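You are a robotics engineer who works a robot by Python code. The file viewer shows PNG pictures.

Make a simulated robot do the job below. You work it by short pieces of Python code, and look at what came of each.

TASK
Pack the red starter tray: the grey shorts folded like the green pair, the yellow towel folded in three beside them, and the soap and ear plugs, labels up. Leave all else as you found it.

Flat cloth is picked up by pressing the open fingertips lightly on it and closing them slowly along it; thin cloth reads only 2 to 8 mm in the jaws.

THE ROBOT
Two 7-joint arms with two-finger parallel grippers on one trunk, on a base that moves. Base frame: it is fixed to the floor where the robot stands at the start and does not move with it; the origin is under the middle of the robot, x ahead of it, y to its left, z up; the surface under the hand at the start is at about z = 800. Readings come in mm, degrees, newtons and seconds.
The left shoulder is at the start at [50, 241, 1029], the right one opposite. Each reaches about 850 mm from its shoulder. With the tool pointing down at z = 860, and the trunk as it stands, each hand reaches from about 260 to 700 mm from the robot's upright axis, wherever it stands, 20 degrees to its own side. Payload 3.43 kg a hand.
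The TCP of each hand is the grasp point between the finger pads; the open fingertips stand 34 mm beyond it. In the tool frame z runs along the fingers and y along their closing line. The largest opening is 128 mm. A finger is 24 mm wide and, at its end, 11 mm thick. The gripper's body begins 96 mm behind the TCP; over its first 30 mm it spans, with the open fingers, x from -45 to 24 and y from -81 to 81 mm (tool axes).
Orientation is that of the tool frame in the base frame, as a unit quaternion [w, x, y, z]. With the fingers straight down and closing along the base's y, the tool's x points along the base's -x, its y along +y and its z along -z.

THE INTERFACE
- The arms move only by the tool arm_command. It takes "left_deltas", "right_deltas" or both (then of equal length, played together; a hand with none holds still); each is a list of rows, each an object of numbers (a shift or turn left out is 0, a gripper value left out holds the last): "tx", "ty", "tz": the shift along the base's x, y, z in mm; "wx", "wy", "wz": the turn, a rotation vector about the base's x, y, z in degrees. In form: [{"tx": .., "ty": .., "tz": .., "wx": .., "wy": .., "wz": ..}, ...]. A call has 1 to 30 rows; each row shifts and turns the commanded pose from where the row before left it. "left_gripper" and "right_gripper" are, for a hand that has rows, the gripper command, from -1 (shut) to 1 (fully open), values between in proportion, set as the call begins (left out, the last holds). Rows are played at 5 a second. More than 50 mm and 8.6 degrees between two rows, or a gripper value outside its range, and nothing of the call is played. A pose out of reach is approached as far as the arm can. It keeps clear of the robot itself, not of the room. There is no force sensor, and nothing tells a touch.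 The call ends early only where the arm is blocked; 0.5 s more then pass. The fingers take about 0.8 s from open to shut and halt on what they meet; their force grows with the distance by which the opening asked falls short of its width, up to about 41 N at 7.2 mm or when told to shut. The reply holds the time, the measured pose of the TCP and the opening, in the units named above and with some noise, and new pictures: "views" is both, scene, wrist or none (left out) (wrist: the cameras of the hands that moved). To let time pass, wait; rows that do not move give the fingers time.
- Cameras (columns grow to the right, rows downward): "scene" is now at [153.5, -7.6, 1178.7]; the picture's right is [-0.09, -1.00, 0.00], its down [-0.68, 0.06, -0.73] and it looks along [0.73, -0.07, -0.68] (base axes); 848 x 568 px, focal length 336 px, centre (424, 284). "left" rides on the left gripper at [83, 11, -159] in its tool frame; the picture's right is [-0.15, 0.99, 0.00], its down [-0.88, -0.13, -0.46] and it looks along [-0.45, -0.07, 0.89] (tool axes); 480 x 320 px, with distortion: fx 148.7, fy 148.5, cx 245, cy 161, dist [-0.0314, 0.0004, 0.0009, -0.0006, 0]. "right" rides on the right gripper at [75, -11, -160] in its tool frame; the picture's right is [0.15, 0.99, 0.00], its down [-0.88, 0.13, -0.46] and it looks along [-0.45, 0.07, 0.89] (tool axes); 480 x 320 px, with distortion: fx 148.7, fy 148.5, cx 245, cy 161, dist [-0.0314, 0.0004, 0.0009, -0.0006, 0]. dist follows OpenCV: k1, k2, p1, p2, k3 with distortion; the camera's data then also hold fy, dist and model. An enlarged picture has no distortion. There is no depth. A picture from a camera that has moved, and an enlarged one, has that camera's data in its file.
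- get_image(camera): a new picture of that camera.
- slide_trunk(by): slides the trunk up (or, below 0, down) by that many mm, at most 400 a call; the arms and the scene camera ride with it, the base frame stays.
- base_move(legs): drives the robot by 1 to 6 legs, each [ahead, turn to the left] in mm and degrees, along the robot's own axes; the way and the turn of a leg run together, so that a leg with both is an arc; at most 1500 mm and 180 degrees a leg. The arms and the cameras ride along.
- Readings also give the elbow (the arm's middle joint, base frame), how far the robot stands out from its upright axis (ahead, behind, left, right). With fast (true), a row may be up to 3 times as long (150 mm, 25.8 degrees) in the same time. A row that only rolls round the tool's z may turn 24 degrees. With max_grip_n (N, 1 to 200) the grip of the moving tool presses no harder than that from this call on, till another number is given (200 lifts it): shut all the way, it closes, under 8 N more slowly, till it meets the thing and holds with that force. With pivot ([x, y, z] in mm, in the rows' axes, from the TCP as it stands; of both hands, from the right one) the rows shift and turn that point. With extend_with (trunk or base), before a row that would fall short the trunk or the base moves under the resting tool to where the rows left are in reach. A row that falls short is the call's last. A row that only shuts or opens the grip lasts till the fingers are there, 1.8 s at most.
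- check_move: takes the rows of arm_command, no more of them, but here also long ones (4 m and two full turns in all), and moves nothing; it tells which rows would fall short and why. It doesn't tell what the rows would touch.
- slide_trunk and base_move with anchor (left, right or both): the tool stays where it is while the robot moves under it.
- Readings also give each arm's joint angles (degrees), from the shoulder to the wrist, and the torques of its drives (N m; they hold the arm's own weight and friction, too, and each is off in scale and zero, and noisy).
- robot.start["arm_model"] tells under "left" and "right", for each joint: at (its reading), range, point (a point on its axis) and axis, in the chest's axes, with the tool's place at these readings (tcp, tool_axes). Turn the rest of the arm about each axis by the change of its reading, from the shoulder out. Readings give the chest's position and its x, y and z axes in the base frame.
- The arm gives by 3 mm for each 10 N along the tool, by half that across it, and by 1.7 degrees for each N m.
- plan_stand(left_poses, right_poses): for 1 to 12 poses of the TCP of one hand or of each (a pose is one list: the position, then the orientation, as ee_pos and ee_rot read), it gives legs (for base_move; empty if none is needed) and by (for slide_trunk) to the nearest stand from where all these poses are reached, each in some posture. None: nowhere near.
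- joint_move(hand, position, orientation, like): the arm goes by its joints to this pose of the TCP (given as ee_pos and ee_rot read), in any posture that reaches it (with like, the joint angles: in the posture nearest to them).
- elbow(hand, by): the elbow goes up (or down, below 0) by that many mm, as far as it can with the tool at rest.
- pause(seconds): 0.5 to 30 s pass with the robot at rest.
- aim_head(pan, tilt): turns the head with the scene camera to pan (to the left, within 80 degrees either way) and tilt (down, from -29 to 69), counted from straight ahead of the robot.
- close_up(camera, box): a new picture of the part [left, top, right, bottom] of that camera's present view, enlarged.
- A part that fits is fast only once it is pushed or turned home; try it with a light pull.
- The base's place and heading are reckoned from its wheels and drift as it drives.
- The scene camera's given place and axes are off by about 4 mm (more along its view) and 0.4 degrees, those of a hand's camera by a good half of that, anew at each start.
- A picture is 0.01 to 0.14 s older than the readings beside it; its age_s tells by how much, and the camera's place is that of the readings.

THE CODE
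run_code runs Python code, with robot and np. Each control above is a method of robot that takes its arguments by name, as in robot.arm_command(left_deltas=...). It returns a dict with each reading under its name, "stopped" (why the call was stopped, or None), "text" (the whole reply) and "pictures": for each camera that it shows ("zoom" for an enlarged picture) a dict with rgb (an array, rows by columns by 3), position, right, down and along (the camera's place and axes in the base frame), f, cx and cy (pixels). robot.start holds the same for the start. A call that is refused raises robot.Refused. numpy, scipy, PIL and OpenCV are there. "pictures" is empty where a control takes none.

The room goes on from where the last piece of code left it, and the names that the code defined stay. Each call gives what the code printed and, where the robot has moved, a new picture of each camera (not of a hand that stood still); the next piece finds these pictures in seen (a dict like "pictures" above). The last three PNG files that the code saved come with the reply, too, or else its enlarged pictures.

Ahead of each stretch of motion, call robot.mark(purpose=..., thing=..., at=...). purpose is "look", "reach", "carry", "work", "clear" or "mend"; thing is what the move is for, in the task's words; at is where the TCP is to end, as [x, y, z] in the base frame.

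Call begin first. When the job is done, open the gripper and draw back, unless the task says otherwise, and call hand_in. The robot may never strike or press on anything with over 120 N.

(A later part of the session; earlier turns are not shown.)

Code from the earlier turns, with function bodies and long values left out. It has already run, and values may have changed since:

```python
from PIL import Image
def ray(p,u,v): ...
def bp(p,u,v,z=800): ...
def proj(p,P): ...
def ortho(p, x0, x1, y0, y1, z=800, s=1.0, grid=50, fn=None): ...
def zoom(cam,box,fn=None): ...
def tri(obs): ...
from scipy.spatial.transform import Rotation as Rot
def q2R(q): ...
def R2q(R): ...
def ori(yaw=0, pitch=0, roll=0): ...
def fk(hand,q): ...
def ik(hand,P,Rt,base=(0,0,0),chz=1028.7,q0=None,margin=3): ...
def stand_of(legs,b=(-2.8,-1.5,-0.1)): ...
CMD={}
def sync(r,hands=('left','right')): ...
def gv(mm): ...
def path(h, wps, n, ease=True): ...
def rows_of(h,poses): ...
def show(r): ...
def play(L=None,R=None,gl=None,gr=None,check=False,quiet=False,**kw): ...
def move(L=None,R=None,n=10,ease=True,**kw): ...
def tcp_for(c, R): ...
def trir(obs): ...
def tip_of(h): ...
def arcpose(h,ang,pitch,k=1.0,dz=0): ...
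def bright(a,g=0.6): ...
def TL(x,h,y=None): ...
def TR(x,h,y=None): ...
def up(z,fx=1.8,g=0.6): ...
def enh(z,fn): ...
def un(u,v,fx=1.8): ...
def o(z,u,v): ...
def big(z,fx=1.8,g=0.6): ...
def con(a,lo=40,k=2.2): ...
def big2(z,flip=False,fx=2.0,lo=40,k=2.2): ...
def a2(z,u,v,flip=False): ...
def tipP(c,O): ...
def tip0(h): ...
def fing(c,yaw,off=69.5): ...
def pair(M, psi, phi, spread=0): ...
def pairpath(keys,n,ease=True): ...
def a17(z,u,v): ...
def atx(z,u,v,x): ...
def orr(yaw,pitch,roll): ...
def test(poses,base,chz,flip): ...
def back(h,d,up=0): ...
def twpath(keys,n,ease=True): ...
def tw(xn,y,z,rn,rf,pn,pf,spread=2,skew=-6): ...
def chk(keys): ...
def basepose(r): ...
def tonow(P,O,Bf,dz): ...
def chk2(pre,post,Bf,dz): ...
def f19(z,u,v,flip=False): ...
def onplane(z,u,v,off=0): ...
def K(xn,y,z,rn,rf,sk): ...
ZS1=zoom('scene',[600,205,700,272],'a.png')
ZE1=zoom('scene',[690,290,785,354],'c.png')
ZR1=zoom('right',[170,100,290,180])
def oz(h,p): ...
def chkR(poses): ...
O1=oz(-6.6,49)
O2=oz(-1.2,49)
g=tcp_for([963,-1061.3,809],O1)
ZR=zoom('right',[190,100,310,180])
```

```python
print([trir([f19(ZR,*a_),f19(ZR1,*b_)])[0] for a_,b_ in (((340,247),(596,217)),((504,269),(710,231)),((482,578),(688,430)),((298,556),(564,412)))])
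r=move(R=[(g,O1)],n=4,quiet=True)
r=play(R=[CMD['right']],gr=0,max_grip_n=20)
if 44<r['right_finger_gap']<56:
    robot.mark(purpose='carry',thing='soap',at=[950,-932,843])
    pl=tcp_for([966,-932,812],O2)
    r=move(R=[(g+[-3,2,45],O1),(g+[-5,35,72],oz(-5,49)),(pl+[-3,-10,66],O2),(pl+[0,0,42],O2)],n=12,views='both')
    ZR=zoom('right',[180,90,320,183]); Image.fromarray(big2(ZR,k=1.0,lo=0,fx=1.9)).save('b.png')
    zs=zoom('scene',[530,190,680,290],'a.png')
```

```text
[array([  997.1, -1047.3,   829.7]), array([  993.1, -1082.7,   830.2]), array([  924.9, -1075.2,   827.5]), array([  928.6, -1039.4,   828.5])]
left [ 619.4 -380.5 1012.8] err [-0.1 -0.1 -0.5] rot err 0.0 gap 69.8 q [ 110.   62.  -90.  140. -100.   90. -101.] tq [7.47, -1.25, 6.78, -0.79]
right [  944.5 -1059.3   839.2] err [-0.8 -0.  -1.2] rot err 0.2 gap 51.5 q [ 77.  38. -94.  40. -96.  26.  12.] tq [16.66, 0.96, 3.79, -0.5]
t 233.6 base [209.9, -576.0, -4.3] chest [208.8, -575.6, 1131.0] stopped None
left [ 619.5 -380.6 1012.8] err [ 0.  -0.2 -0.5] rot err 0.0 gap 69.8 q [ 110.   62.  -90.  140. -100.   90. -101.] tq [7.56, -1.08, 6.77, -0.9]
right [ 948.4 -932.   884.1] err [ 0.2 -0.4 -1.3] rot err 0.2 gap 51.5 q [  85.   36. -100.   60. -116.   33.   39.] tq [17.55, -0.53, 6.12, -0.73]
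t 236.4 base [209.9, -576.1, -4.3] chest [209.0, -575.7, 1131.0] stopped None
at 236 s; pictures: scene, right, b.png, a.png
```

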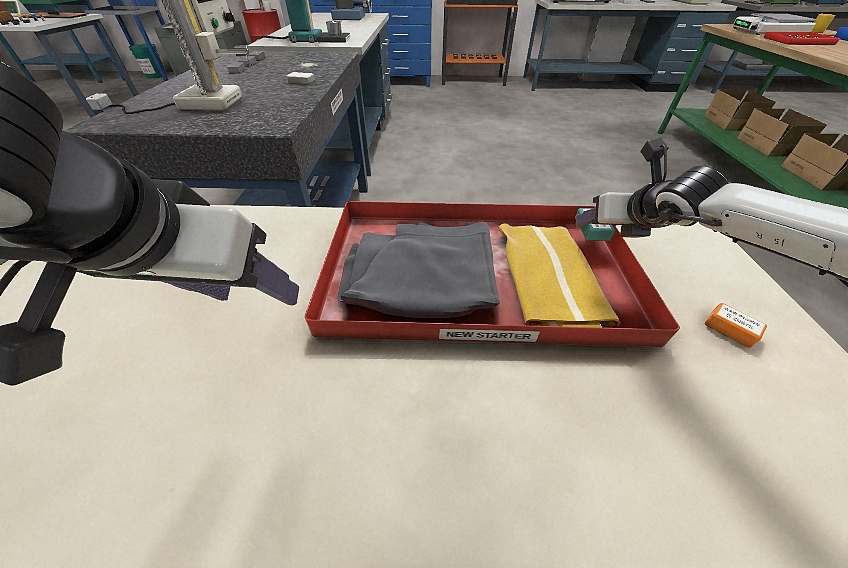

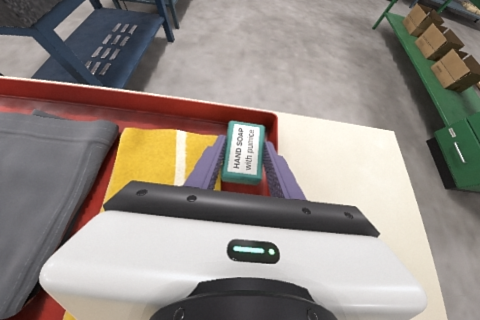

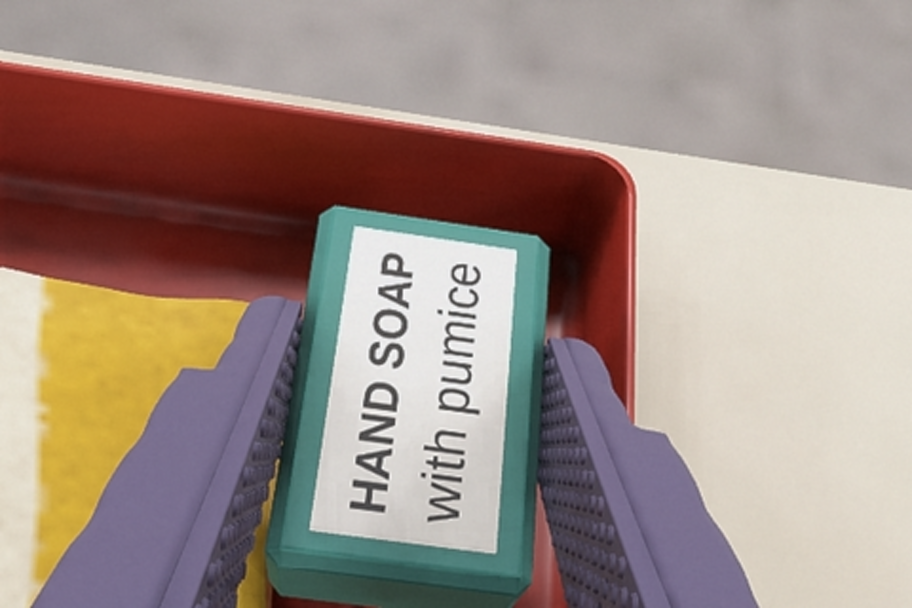

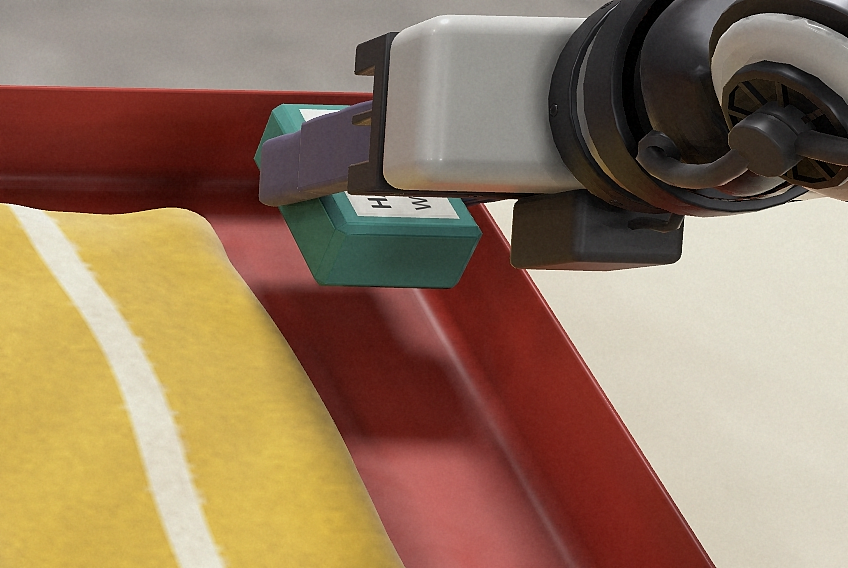

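```python
print('wall',[bp(*f19(ZR,u,v),850) for u,v in [(629,210),(629,410)]],'outer',[bp(*f19(ZR,u,v),850) for u,v in [(635,210),(635,410)]])
print('towel edge',[bp(zs,u,v,813) for u,v in [(212,220),(262,305),(340,435)]],bp(*f19(ZR,268,500),815))
def aty(z,u,v,y): d=ray(z,u,v); return z['position']+d*(y-z['position'][1])/d[1]
print('bump',aty(zs,514,268,-910),aty(zs,680,262,-952))
# finger's outer face, from the hand camera, in the tool frame
P,O=np.array(r['right_ee_pos']),q2R(r['right_ee_rot'])
for u,v in [(597,352),(636,428),(668,436),(700,500),(757,605)]:
    d=O.inv().apply(ray(*f19(ZR,u,v))); o_=O.inv().apply(ZR['position']-P); print(o_+d*(11-o_[0])/d[0])
```

```text
wall [array([1033.3, -982.3,  850. ]), array([ 976.2, -981.9,  850. ])] outer [array([1033.5, -983.9,  850. ]), array([ 976.3, -983.3,  850. ])]
towel edge [array([1010.8, -908.9,  813. ]), array([ 954.4, -912.1,  813. ]), array([ 878.4, -917. ,  813. ])] [ 956.6 -898.5  815. ]
bump [ 824.  -910.   929.8] [ 816.1 -952.   938.3]
[11.  35.2 30.1]
[11.  35.9 -8.1]
[11.  41.3 -9.8]
[ 11.   41.  -32.9]
[ 11.   41.1 -60.5]
at 236 s; pictures: none, as the robot has not moved
```

```python
pl=tcp_for([966,-936,811.5],O2)
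r=move(R=[(pl+[0,0,25],O2),(pl,O2)],n=6)
e=r['right_ee_pos'][2]-pl[2]
if e<-0.9: r=play(R=[(pl+[0,0,-1.5],O2)])
robot.mark(purpose='clear',thing='soap',at=[930,-936,910])
p0=CMD['right'][0]
r=play(R=[(p0,O2),(p0+[0,0.5,0],O2)],gr=56.5)
r=move(R=[(p0+[-3,0.5,35],O2),(p0+[-25,0,75],O2)],n=6,views='both')
zs=zoom('scene',[530,190,680,290],'a.png')
```

```text
left [ 619.4 -380.5 1013. ] err [-0.1 -0.1 -0.3] rot err 0.0 gap 69.8 q [ 110.   62.  -90.  140. -100.   90. -101.] tq [7.08, -1.54, 6.67, -0.86]
right [ 948.2 -936.   843.3] err [-0.  -0.4  0.4] rot err 0.3 gap 51.5 q [  82.   35. -102.   56. -117.   28.   40.] tq [16.45, 0.72, 5.03, -0.22]
t 237.9 base [209.9, -576.0, -4.3] chest [208.8, -575.7, 1131.0] stopped None
left [ 619.3 -380.5 1012.7] err [-0.2 -0.1 -0.6] rot err 0.0 gap 69.8 q [ 110.   62.  -90.  140. -100.   90. -101.] tq [7.63, -1.01, 6.83, -1.25]
right [ 948.2 -936.   842.2] err [-0.  -0.9 -0.7] rot err 0.2 gap 56.6 q [  82.   35. -102.   56. -117.   28.   41.] tq [16.62, 0.51, 5.13, -0.98]
t 238.8 base [209.9, -576.1, -4.3] chest [208.8, -575.6, 1130.9] stopped None
left [ 619.4 -380.5 1012.8] err [-0.1 -0.1 -0.5] rot err 0.0 gap 69.8 q [ 110.   62.  -90.  140. -100.   90. -101.] tq [7.67, -1.46, 6.71, -0.94]
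right [ 922.2 -936.5  917.4] err [-1.  -0.9 -0.5] rot err 0.3 gap 56.6 q [  89.   43. -100.   71. -119.   38.   43.] tq [15.95, -0.75, 5.91, -0.68]
t 240.4 base [209.9, -576.0, -4.3] chest [208.8, -575.7, 1130.9] stopped None
at 240 s; pictures: scene, right, a.png
```

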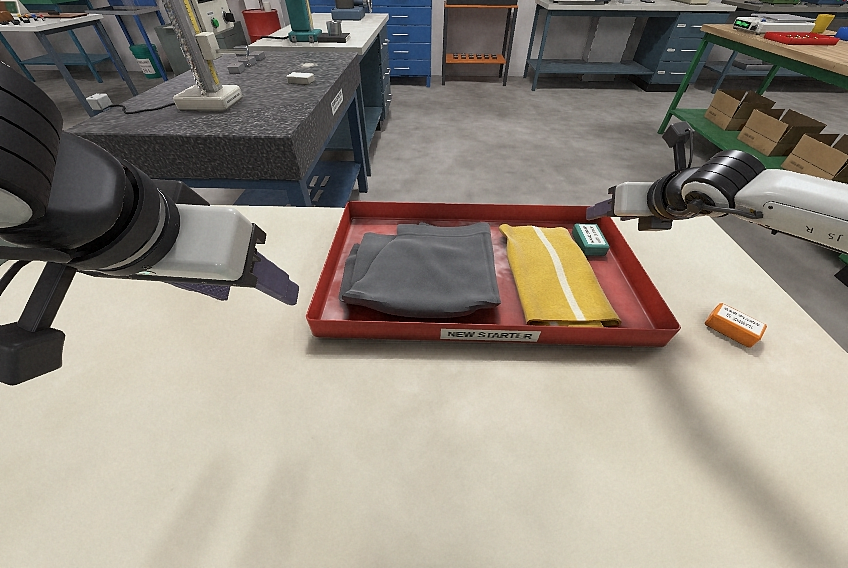

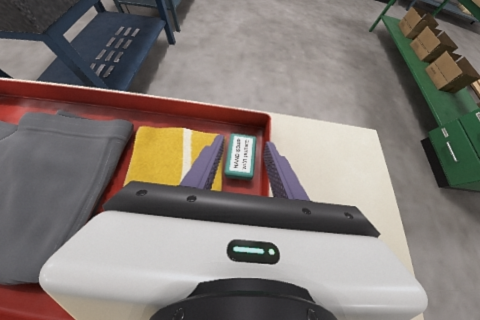

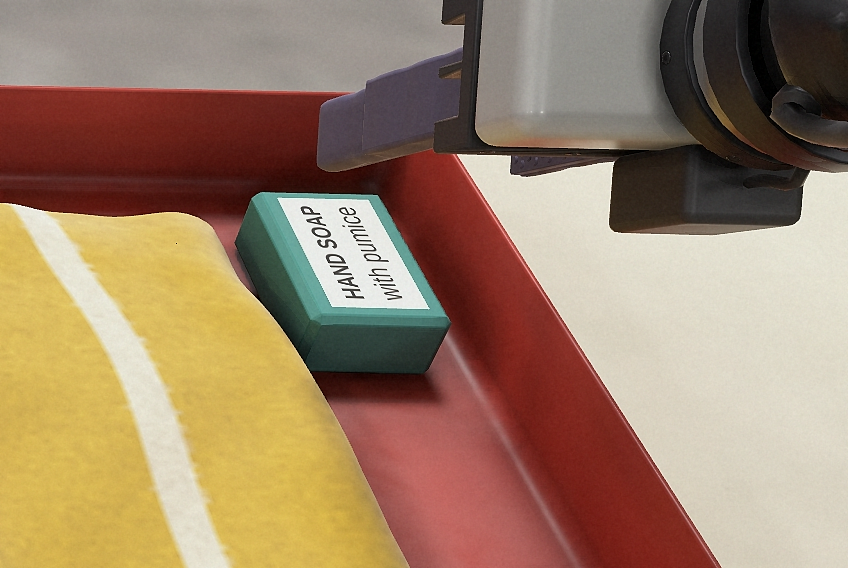

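```python
print(CMD)
r=robot.get_image(camera='scene')
from PIL import Image
S=r['pictures']['scene']
Image.fromarray(S['rgb']).resize((1696,1136),Image.LANCZOS).save('s.png')
print(r['text'])
```

```text
{'left': (array([ 619.5, -380.4, 1013.3]), Rotation.from_matrix(array([[-0.9,  0. ,  0.5],
                            [ 0.1,  1. ,  0. ],
                            [-0.5,  0. , -0.9]]))), 'right': (array([ 923.2, -935.6,  917.9]), Rotation.from_matrix(array([[ 0.7, -0. ,  0.8],
                            [-0. , -1. , -0. ],
                            [ 0.8, -0. , -0.7]])))}
taken
at 240 s; pictures: s.png
```

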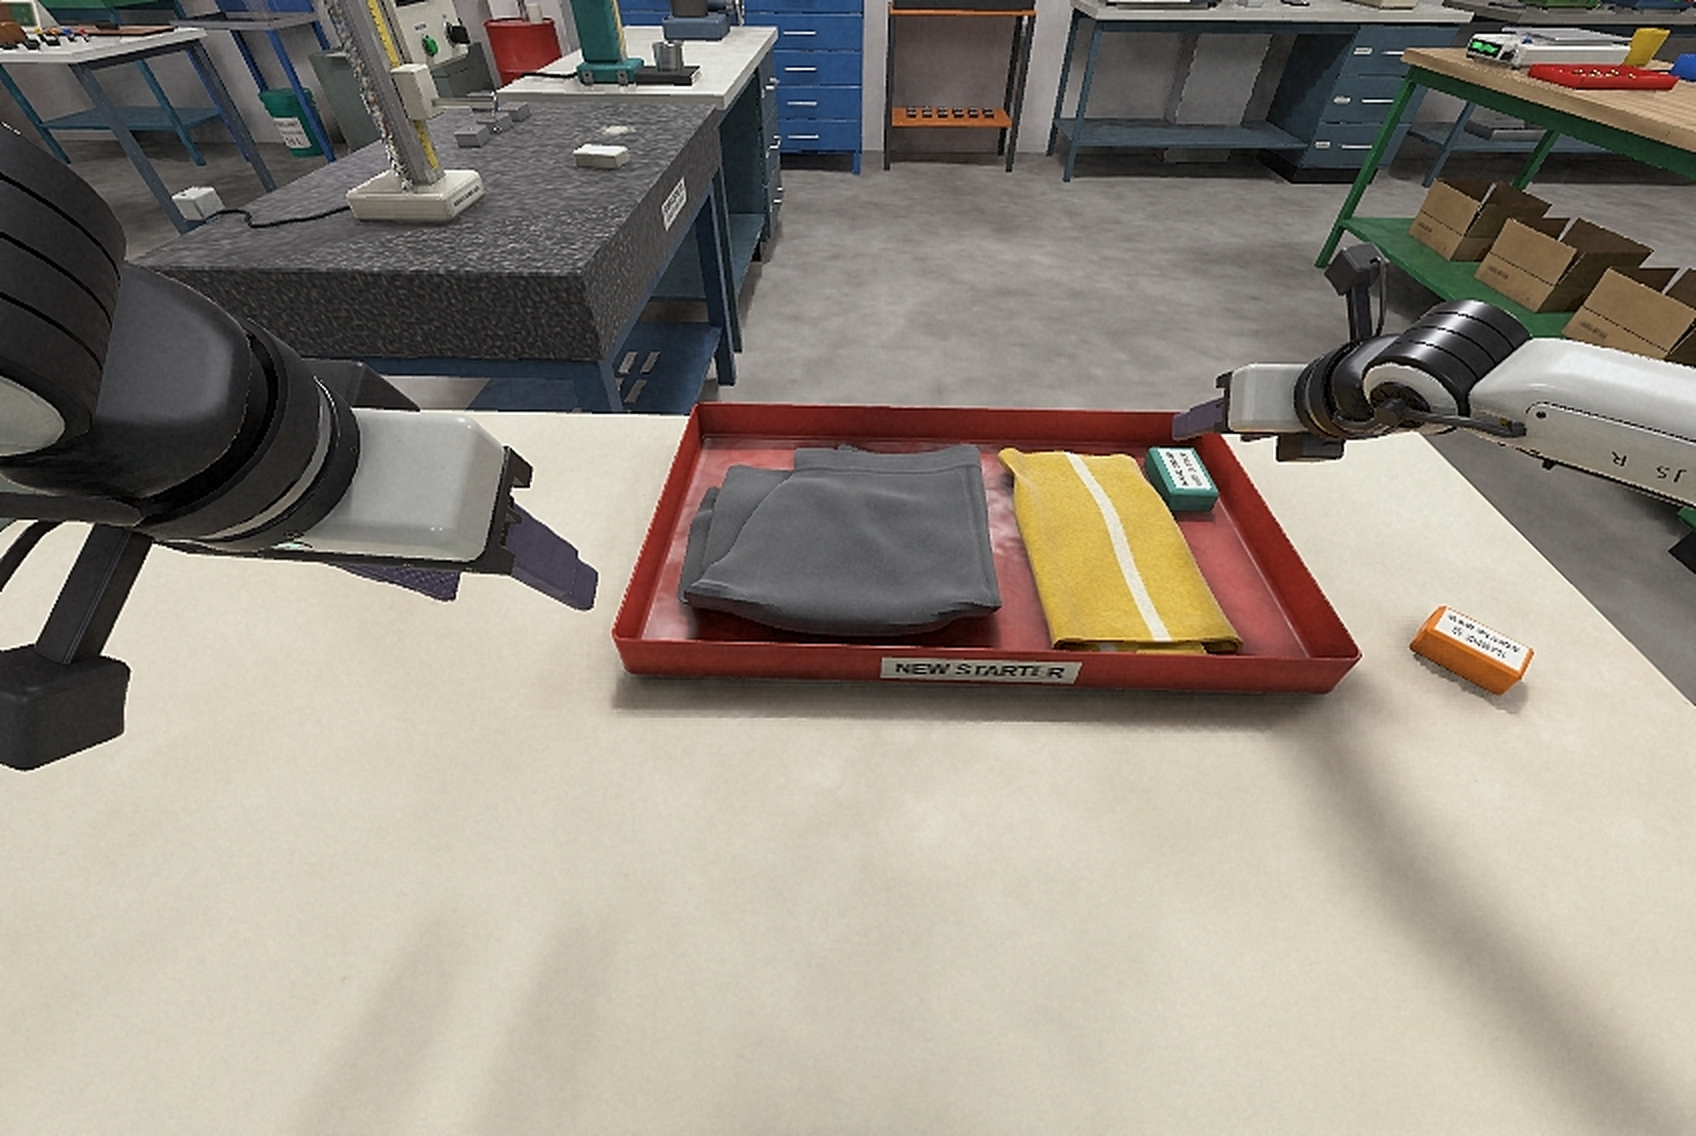

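```python
z=zoom('scene',[690,285,790,365],'z1.png')
ortho(z,660,800,-1190,-1040,z=830,s=5,grid=20,fn='o1.png')
z2=zoom('scene',[520,200,700,350],'z2.png')
p=15
O1=oz(42.7,p); g=tcp_for([727,-1113,809],O1); print(g)
hov=g-45*O1.as_matrix()[:,2]
wps=[([850,-1010,925],oz(15,36)),(hov+[0,0,20],O1),(hov,O1)]
P=path('right',wps,12)
play(R=P,check=True)
print(np.round([q[0] for q in P]))
```

```text
[  729.1 -1111.1   844.9]
every row is in reach
right_deltas max step 40.479591625282495 6.2451687485030405
[[  913.  -947.   920.]
 [  899.  -962.   922.]
 [  882.  -979.   924.]
 [  863.  -998.   925.]
 [  841. -1019.   925.]
 [  812. -1043.   924.]
 [  781. -1069.   922.]
 [  753. -1092.   920.]
 [  733. -1109.   916.]
 [  723. -1117.   912.]
 [  720. -1119.   906.]
 [  720. -1119.   888.]]
at 240 s; pictures: scene, z1.png, o1.png, z2.png
```

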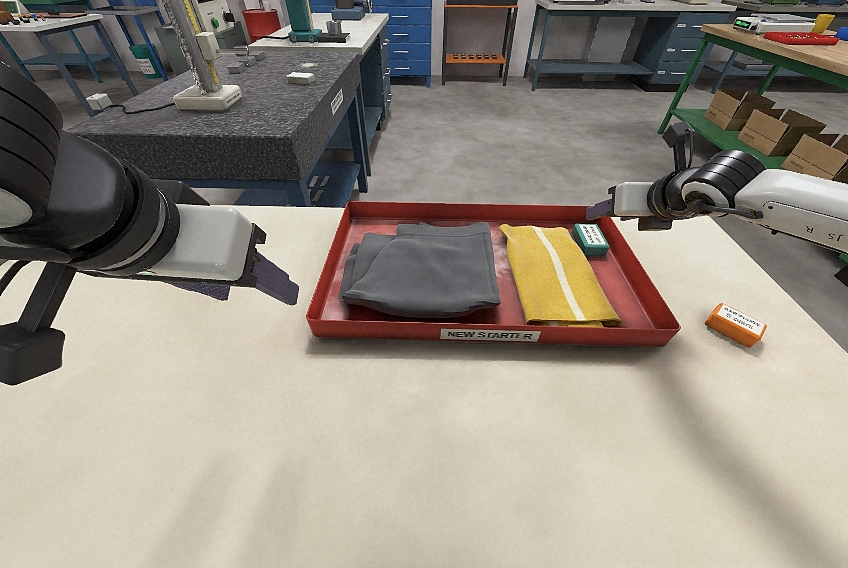

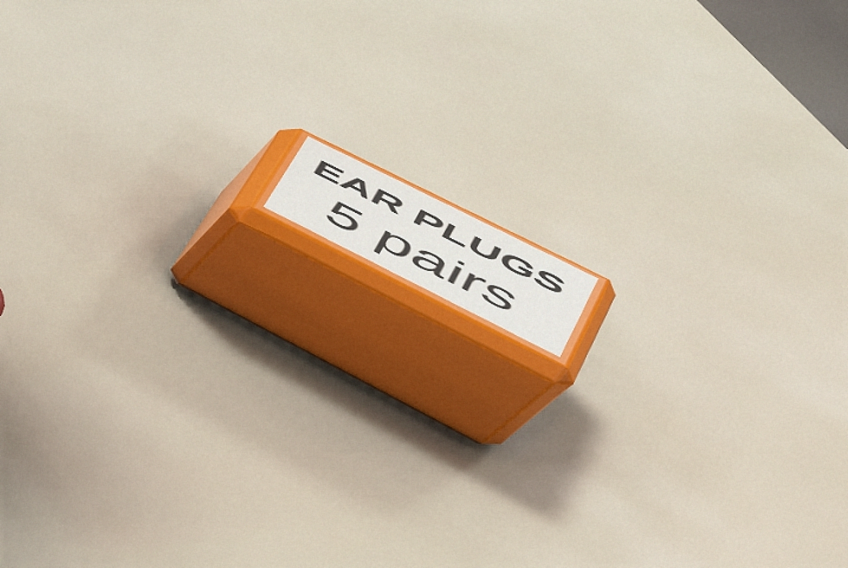

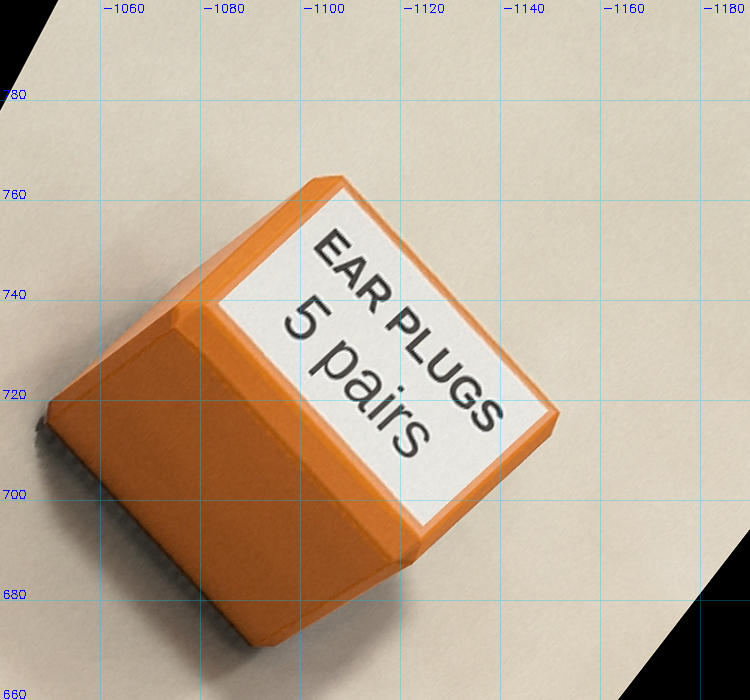

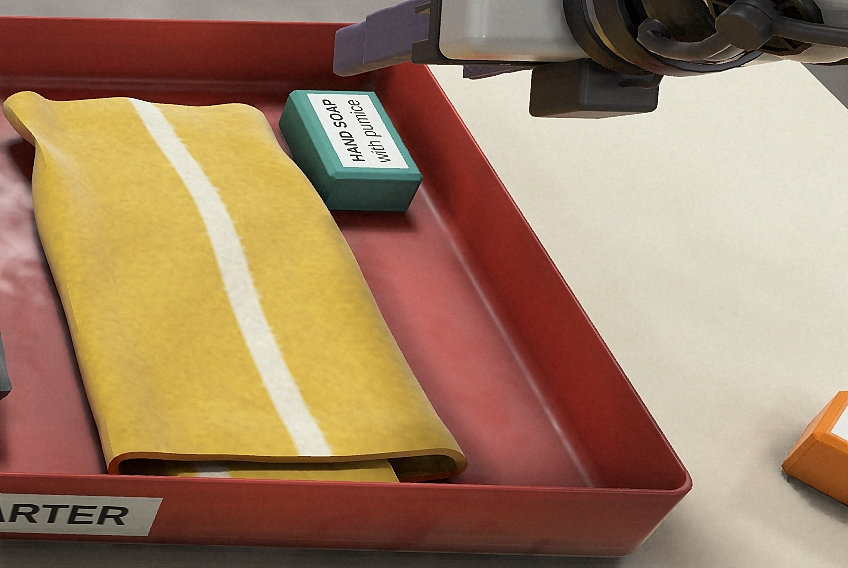

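```python
robot.mark(purpose='reach',thing='ear plugs',at=[float(v) for v in g])
hov=g-42*O1.as_matrix()[:,2]
wps=[([840,-1020,922],oz(17,34)),([745,-1098,905],oz(39,18)),(hov,O1)]
r=move(R=wps,n=11,gr=68,views='both')
W=r['pictures']['right']
Image.fromarray(W['rgb']).resize((1440,960),Image.LANCZOS).save('w.png')
ortho(W,660,800,-1190,-1040,z=830,s=5,grid=20,fn='o1.png')
```

```text
left [ 619.4 -380.5 1012.8] err [-0.1 -0.1 -0.5] rot err 0.0 gap 69.8 q [ 110.   62.  -90.  140. -100.   90. -101.] tq [7.55, -1.56, 6.94, -0.94]
right [  720.6 -1118.8   884.6] err [-0.5 -0.3 -0.9] rot err 0.4 gap 67.5 q [ 92.  62. -97.  58. -74.  76. -53.] tq [13.17, -1.23, 5.38, -0.47]
t 243.4 base [209.9, -576.0, -4.3] chest [208.8, -575.7, 1130.8] stopped None
at 243 s; pictures: scene, right, w.png, o1.png
```

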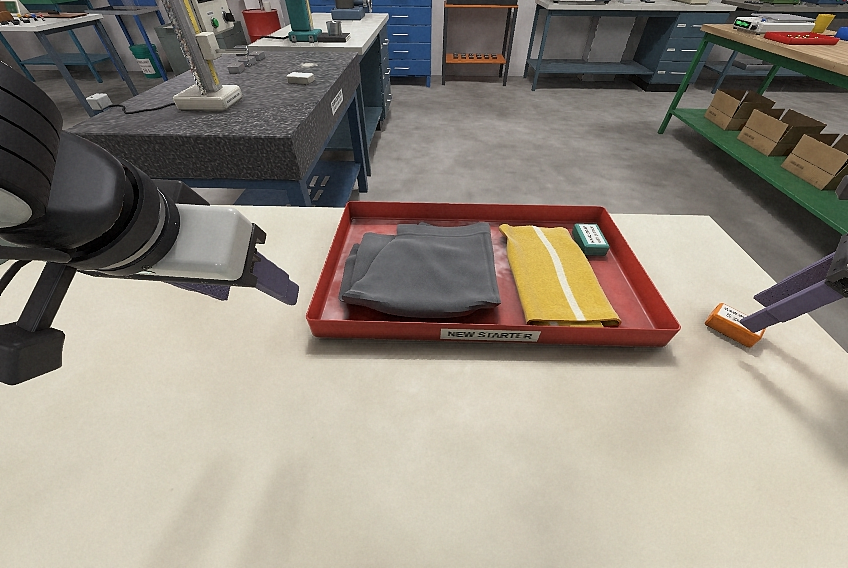

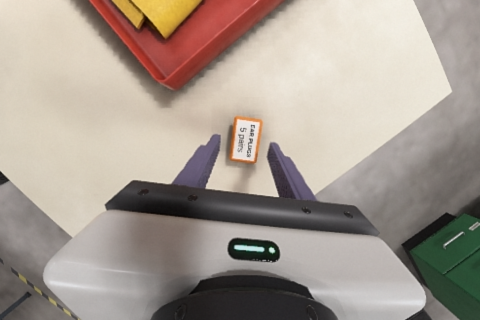

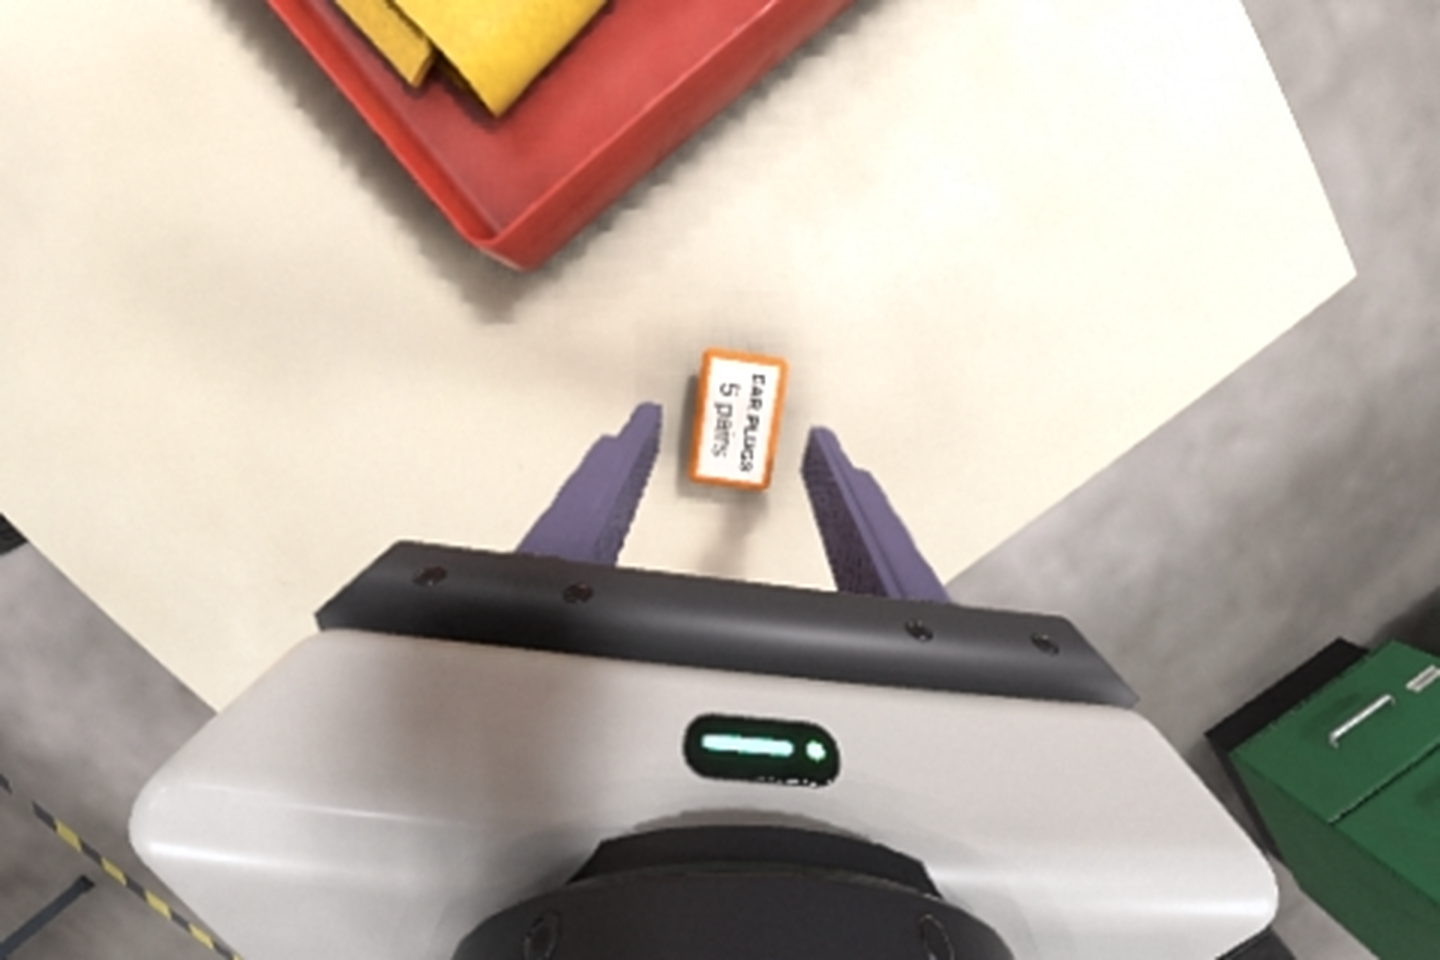

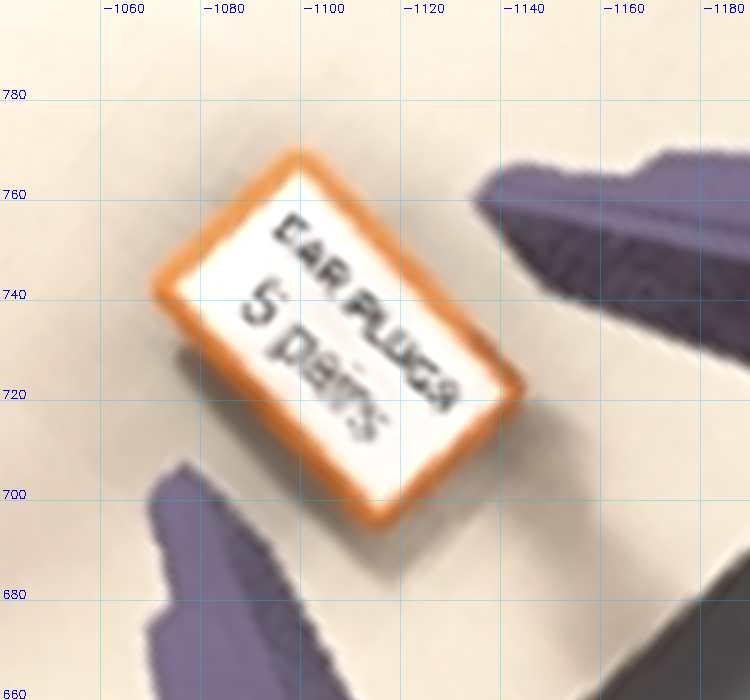

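```python
ortho(W,660,900,-1020,-840,z=810,s=4,grid=20,fn='o2.png')
g=tcp_for([729.5,-1110,809],O1)
robot.mark(purpose='reach',thing='ear plugs',at=[float(v) for v in g])
r=move(R=[(g,O1)],n=4)
r=play(R=[(g,O1)],gr=0,max_grip_n=20,views='both')
W=r['pictures']['right']
Image.fromarray(W['rgb']).resize((1440,960),Image.LANCZOS).save('w.png')
```

```text
left [ 619.4 -380.6 1012.8] err [-0.1 -0.2 -0.5] rot err 0.0 gap 69.8 q [ 110.   62.  -90.  140. -100.   90. -101.] tq [7.31, -1.24, 6.97, -1.14]
right [  731.5 -1108.8   844.3] err [-0.1 -0.7 -0.6] rot err 0.5 gap 67.5 q [ 86.  60. -97.  56. -73.  71. -54.] tq [12.64, -0.21, 4.78, -0.47]
t 244.6 base [209.9, -576.0, -4.3] chest [208.8, -575.7, 1130.8] stopped None
left [ 619.4 -380.5 1012.8] err [-0.1 -0.1 -0.5] rot err 0.0 gap 69.8 q [ 110.   62.  -90.  140. -100.   90. -101.] tq [7.37, -1.01, 6.95, -0.72]
right [  731.5 -1108.6   844.2] err [-0.1 -0.5 -0.7] rot err 0.5 gap 43.2 q [ 86.  60. -97.  56. -73.  71. -54.] tq [13.62, 0.9, 5.09, -0.71]
t 246.2 base [209.9, -576.0, -4.3] chest [208.8, -575.6, 1130.8] stopped None
at 246 s; pictures: scene, right, o2.png, w.png
```

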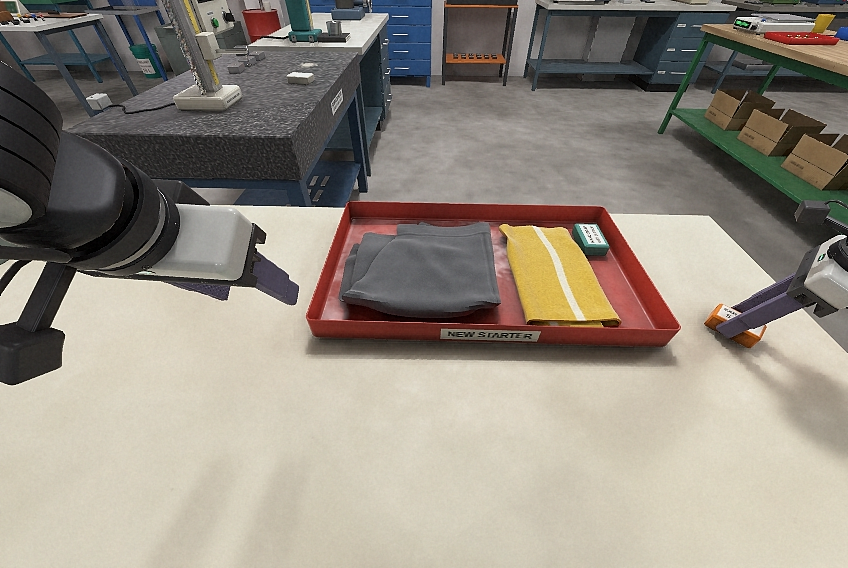

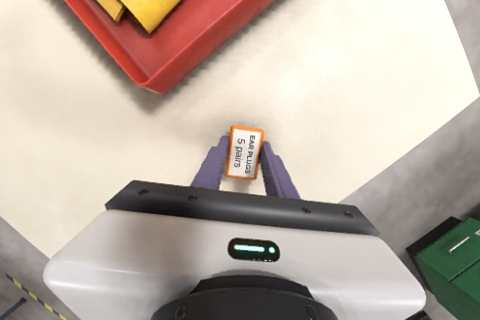

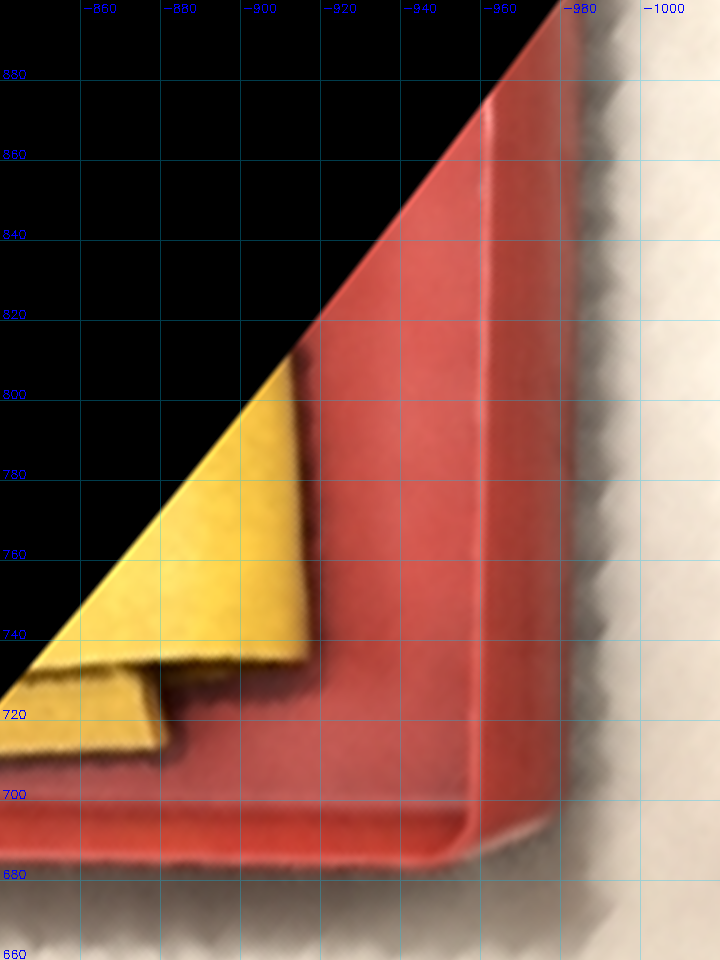

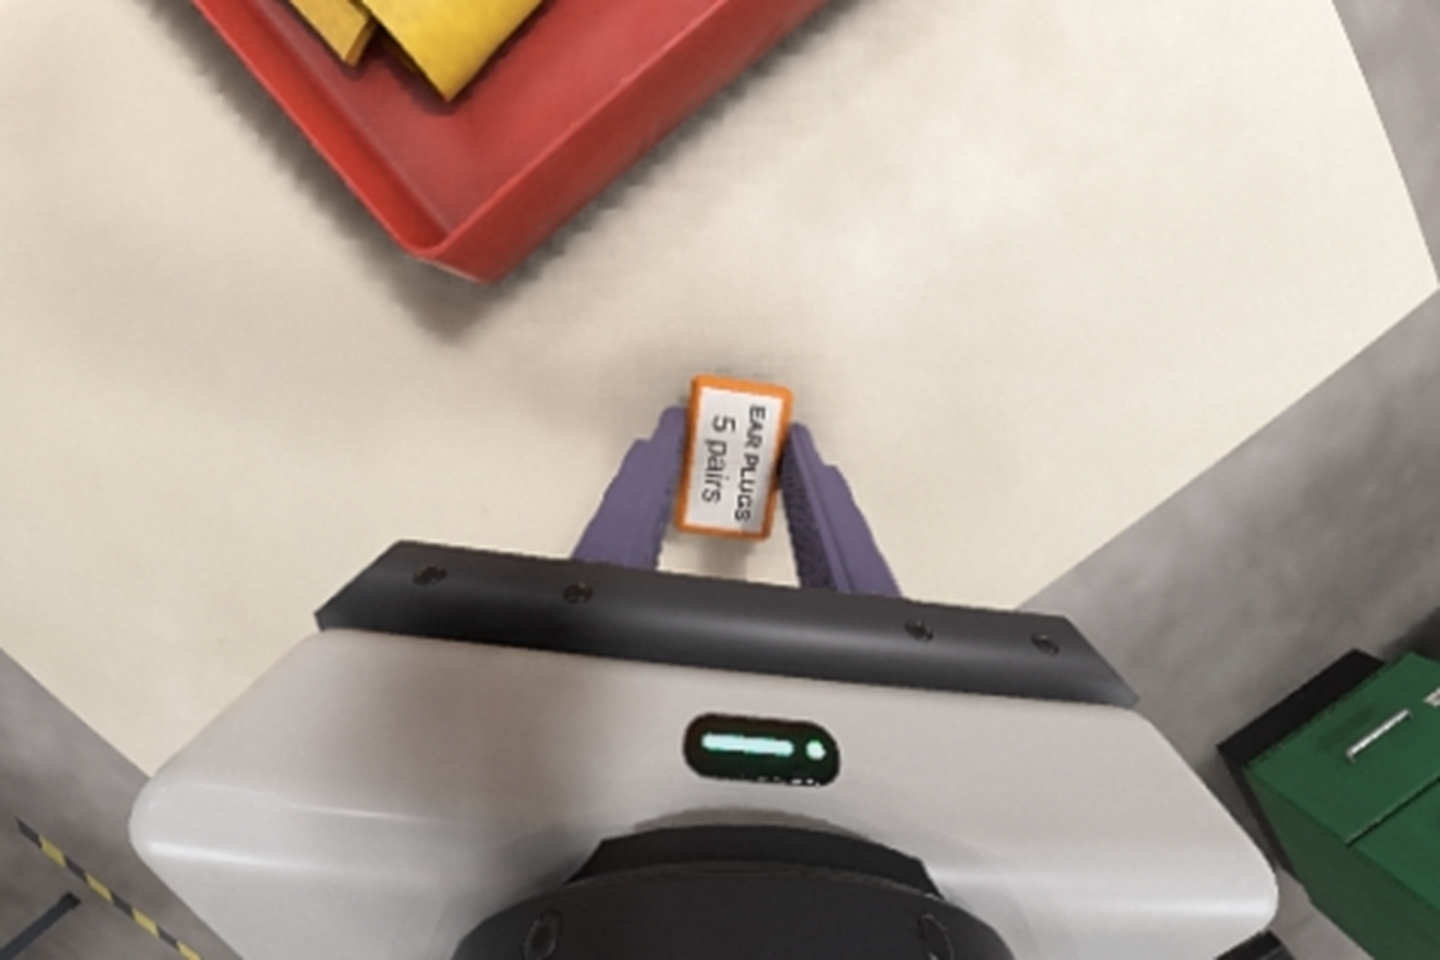

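```python
O2=oz(-1.2,15)
pl=tcp_for([850,-939,811.5],O2); print(pl)
wps=[(g+[0,4,45],O1),([770,-1055,922],oz(30,15)),([835,-965,925],oz(6,15)),(pl+[0,0,58],O2)]
P=path('right',wps,13)
print(np.round([q[0] for q in P]))
c=play(R=P+[(pl+[0,0,30],O2),(pl,O2)],check=True)
if c['text'].startswith('every row'):
    robot.mark(purpose='carry',thing='ear plugs',at=[float(v) for v in pl])
    r=play(R=P,views='both')
    W=r['pictures']['right']
    Image.fromarray(W['rgb']).resize((1440,960),Image.LANCZOS).save('w.png')
    ortho(W,740,980,-1020,-860,z=810,s=4,grid=20,fn='o1.png')
    ortho(W,740,980,-1020,-860,z=850,s=4,grid=20,fn='o2.png')
```

```text
[ 852.8 -939.1  847.4]
[[  732. -1108.   860.]
 [  732. -1106.   877.]
 [  732. -1103.   892.]
 [  739. -1093.   906.]
 [  756. -1073.   917.]
 [  772. -1052.   922.]
 [  787. -1032.   923.]
 [  802. -1011.   924.]
 [  817.  -991.   925.]
 [  829.  -974.   925.]
 [  839.  -959.   924.]
 [  847.  -948.   915.]
 [  853.  -939.   905.]]
every row is in reach
right_deltas max step 30.0 5.49562760576523
left [ 619.4 -380.6 1012.8] err [-0.1 -0.2 -0.5] rot err 0.0 gap 69.8 q [ 110.   62.  -90.  140. -100.   90. -101.] tq [7.28, -0.79, 6.66, -1.11]
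right [ 852.4 -939.9  904.5] err [-0.4 -0.8 -0.9] rot err 0.4 gap 43.2 q [  95.   34. -102.   54.  -86.   71.   17.] tq [16.35, -0.59, 5.11, -1.21]
t 249.3 base [209.9, -576.0, -4.3] chest [208.8, -575.7, 1132.0] stopped None
at 249 s; pictures: scene, right, w.png, o1.png, o2.png
```

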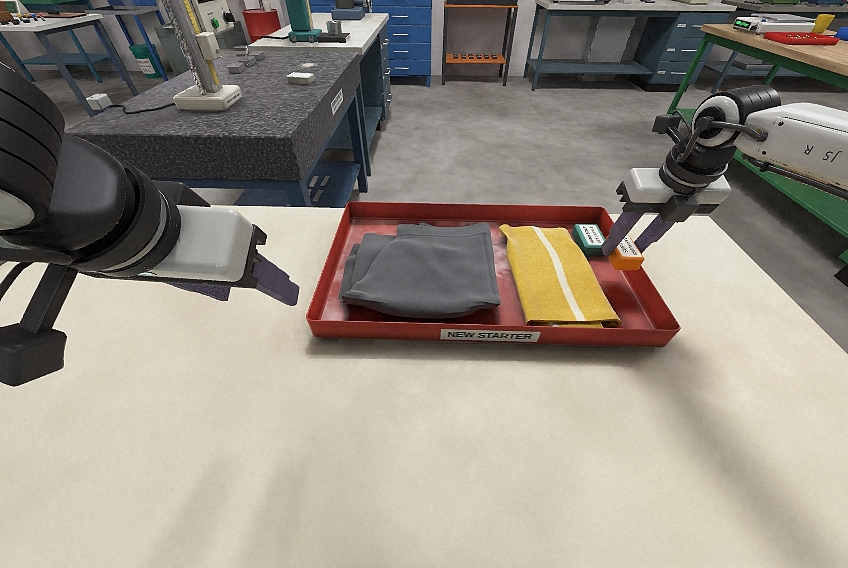

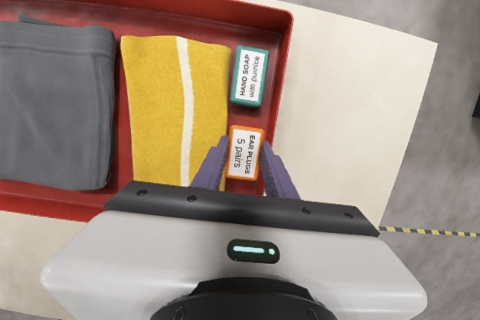

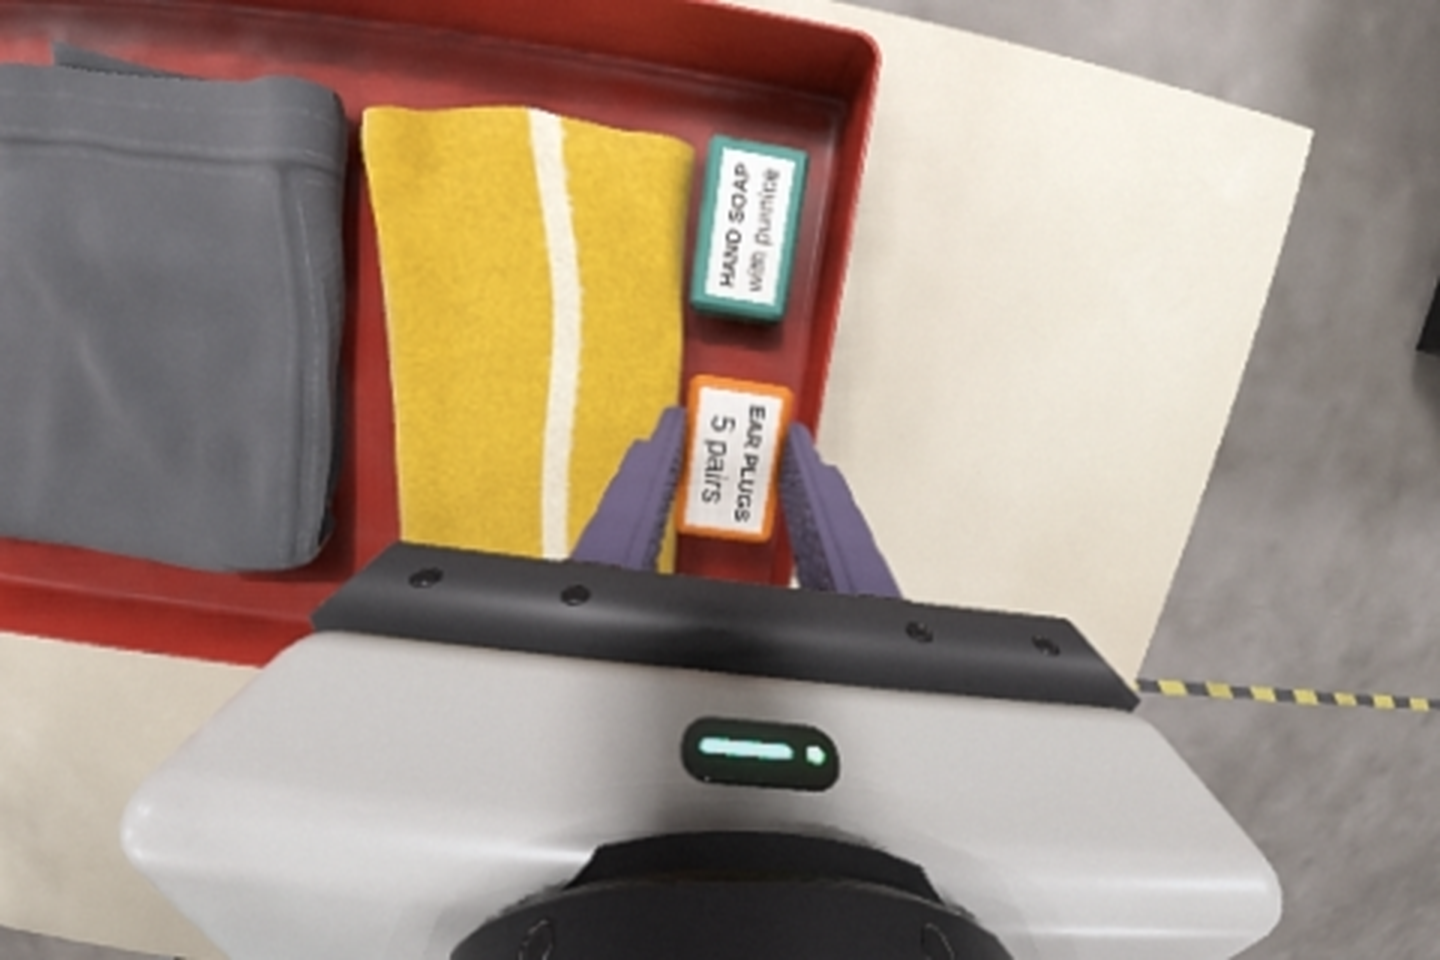

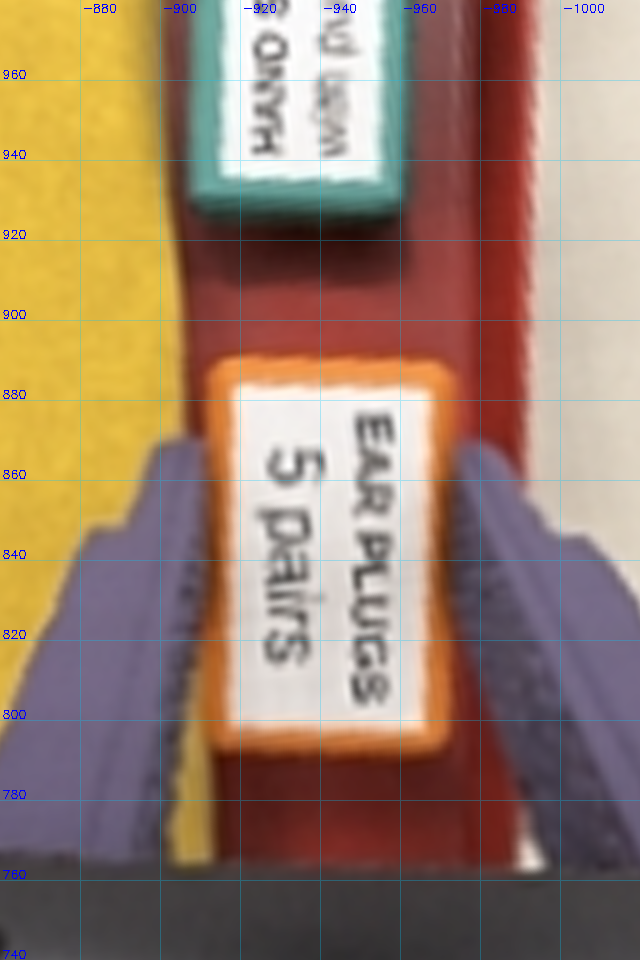

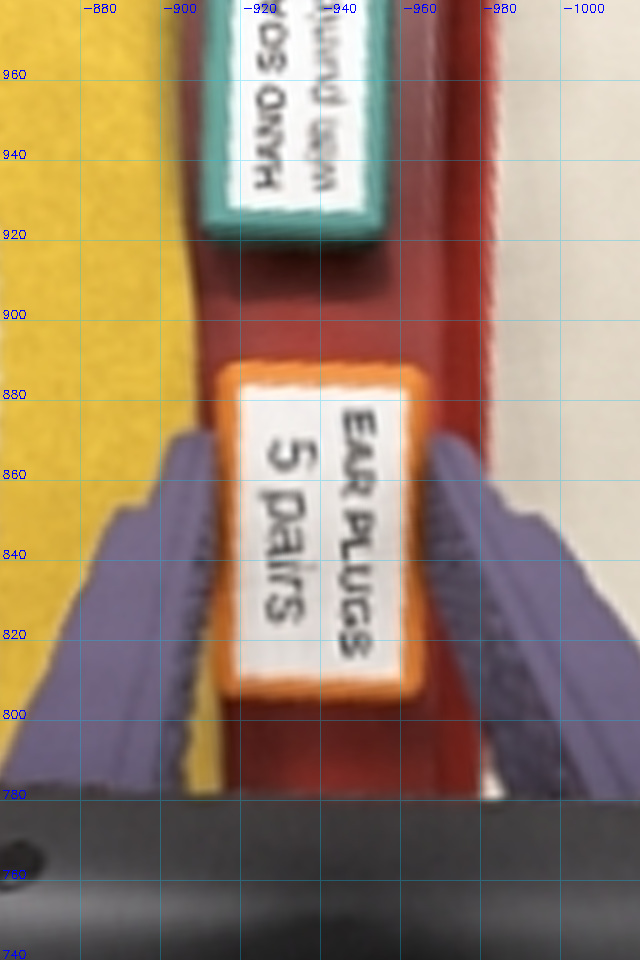

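```python
pl=tcp_for([858,-937.2,812],O2); print(pl)
robot.mark(purpose='carry',thing='ear plugs',at=[float(v) for v in pl])
r=move(R=[(pl+[0,0,30],O2),(pl,O2)],n=6,views='both')
W=r['pictures']['right']
Image.fromarray(W['rgb']).resize((1440,960),Image.LANCZOS).save('w.png')
z2=zoom('scene',[550,200,680,310],'z2.png')
```

```text
[ 860.8 -937.3  847.9]
left [ 619.3 -380.6 1012.8] err [-0.2 -0.2 -0.5] rot err 0.0 gap 69.8 q [ 110.   62.  -90.  140. -100.   90. -101.] tq [7.31, -1.21, 7.09, -0.73]
right [ 861.  -937.8  848.2] err [ 0.2 -0.5  0.3] rot err 0.5 gap 43.2 q [  89.   31. -102.   49.  -87.   65.   15.] tq [16.36, -0.68, 3.01, -1.23]
t 250.9 base [209.9, -576.1, -4.3] chest [208.7, -575.6, 1132.0] stopped None
at 251 s; pictures: scene, right, w.png, z2.png
```

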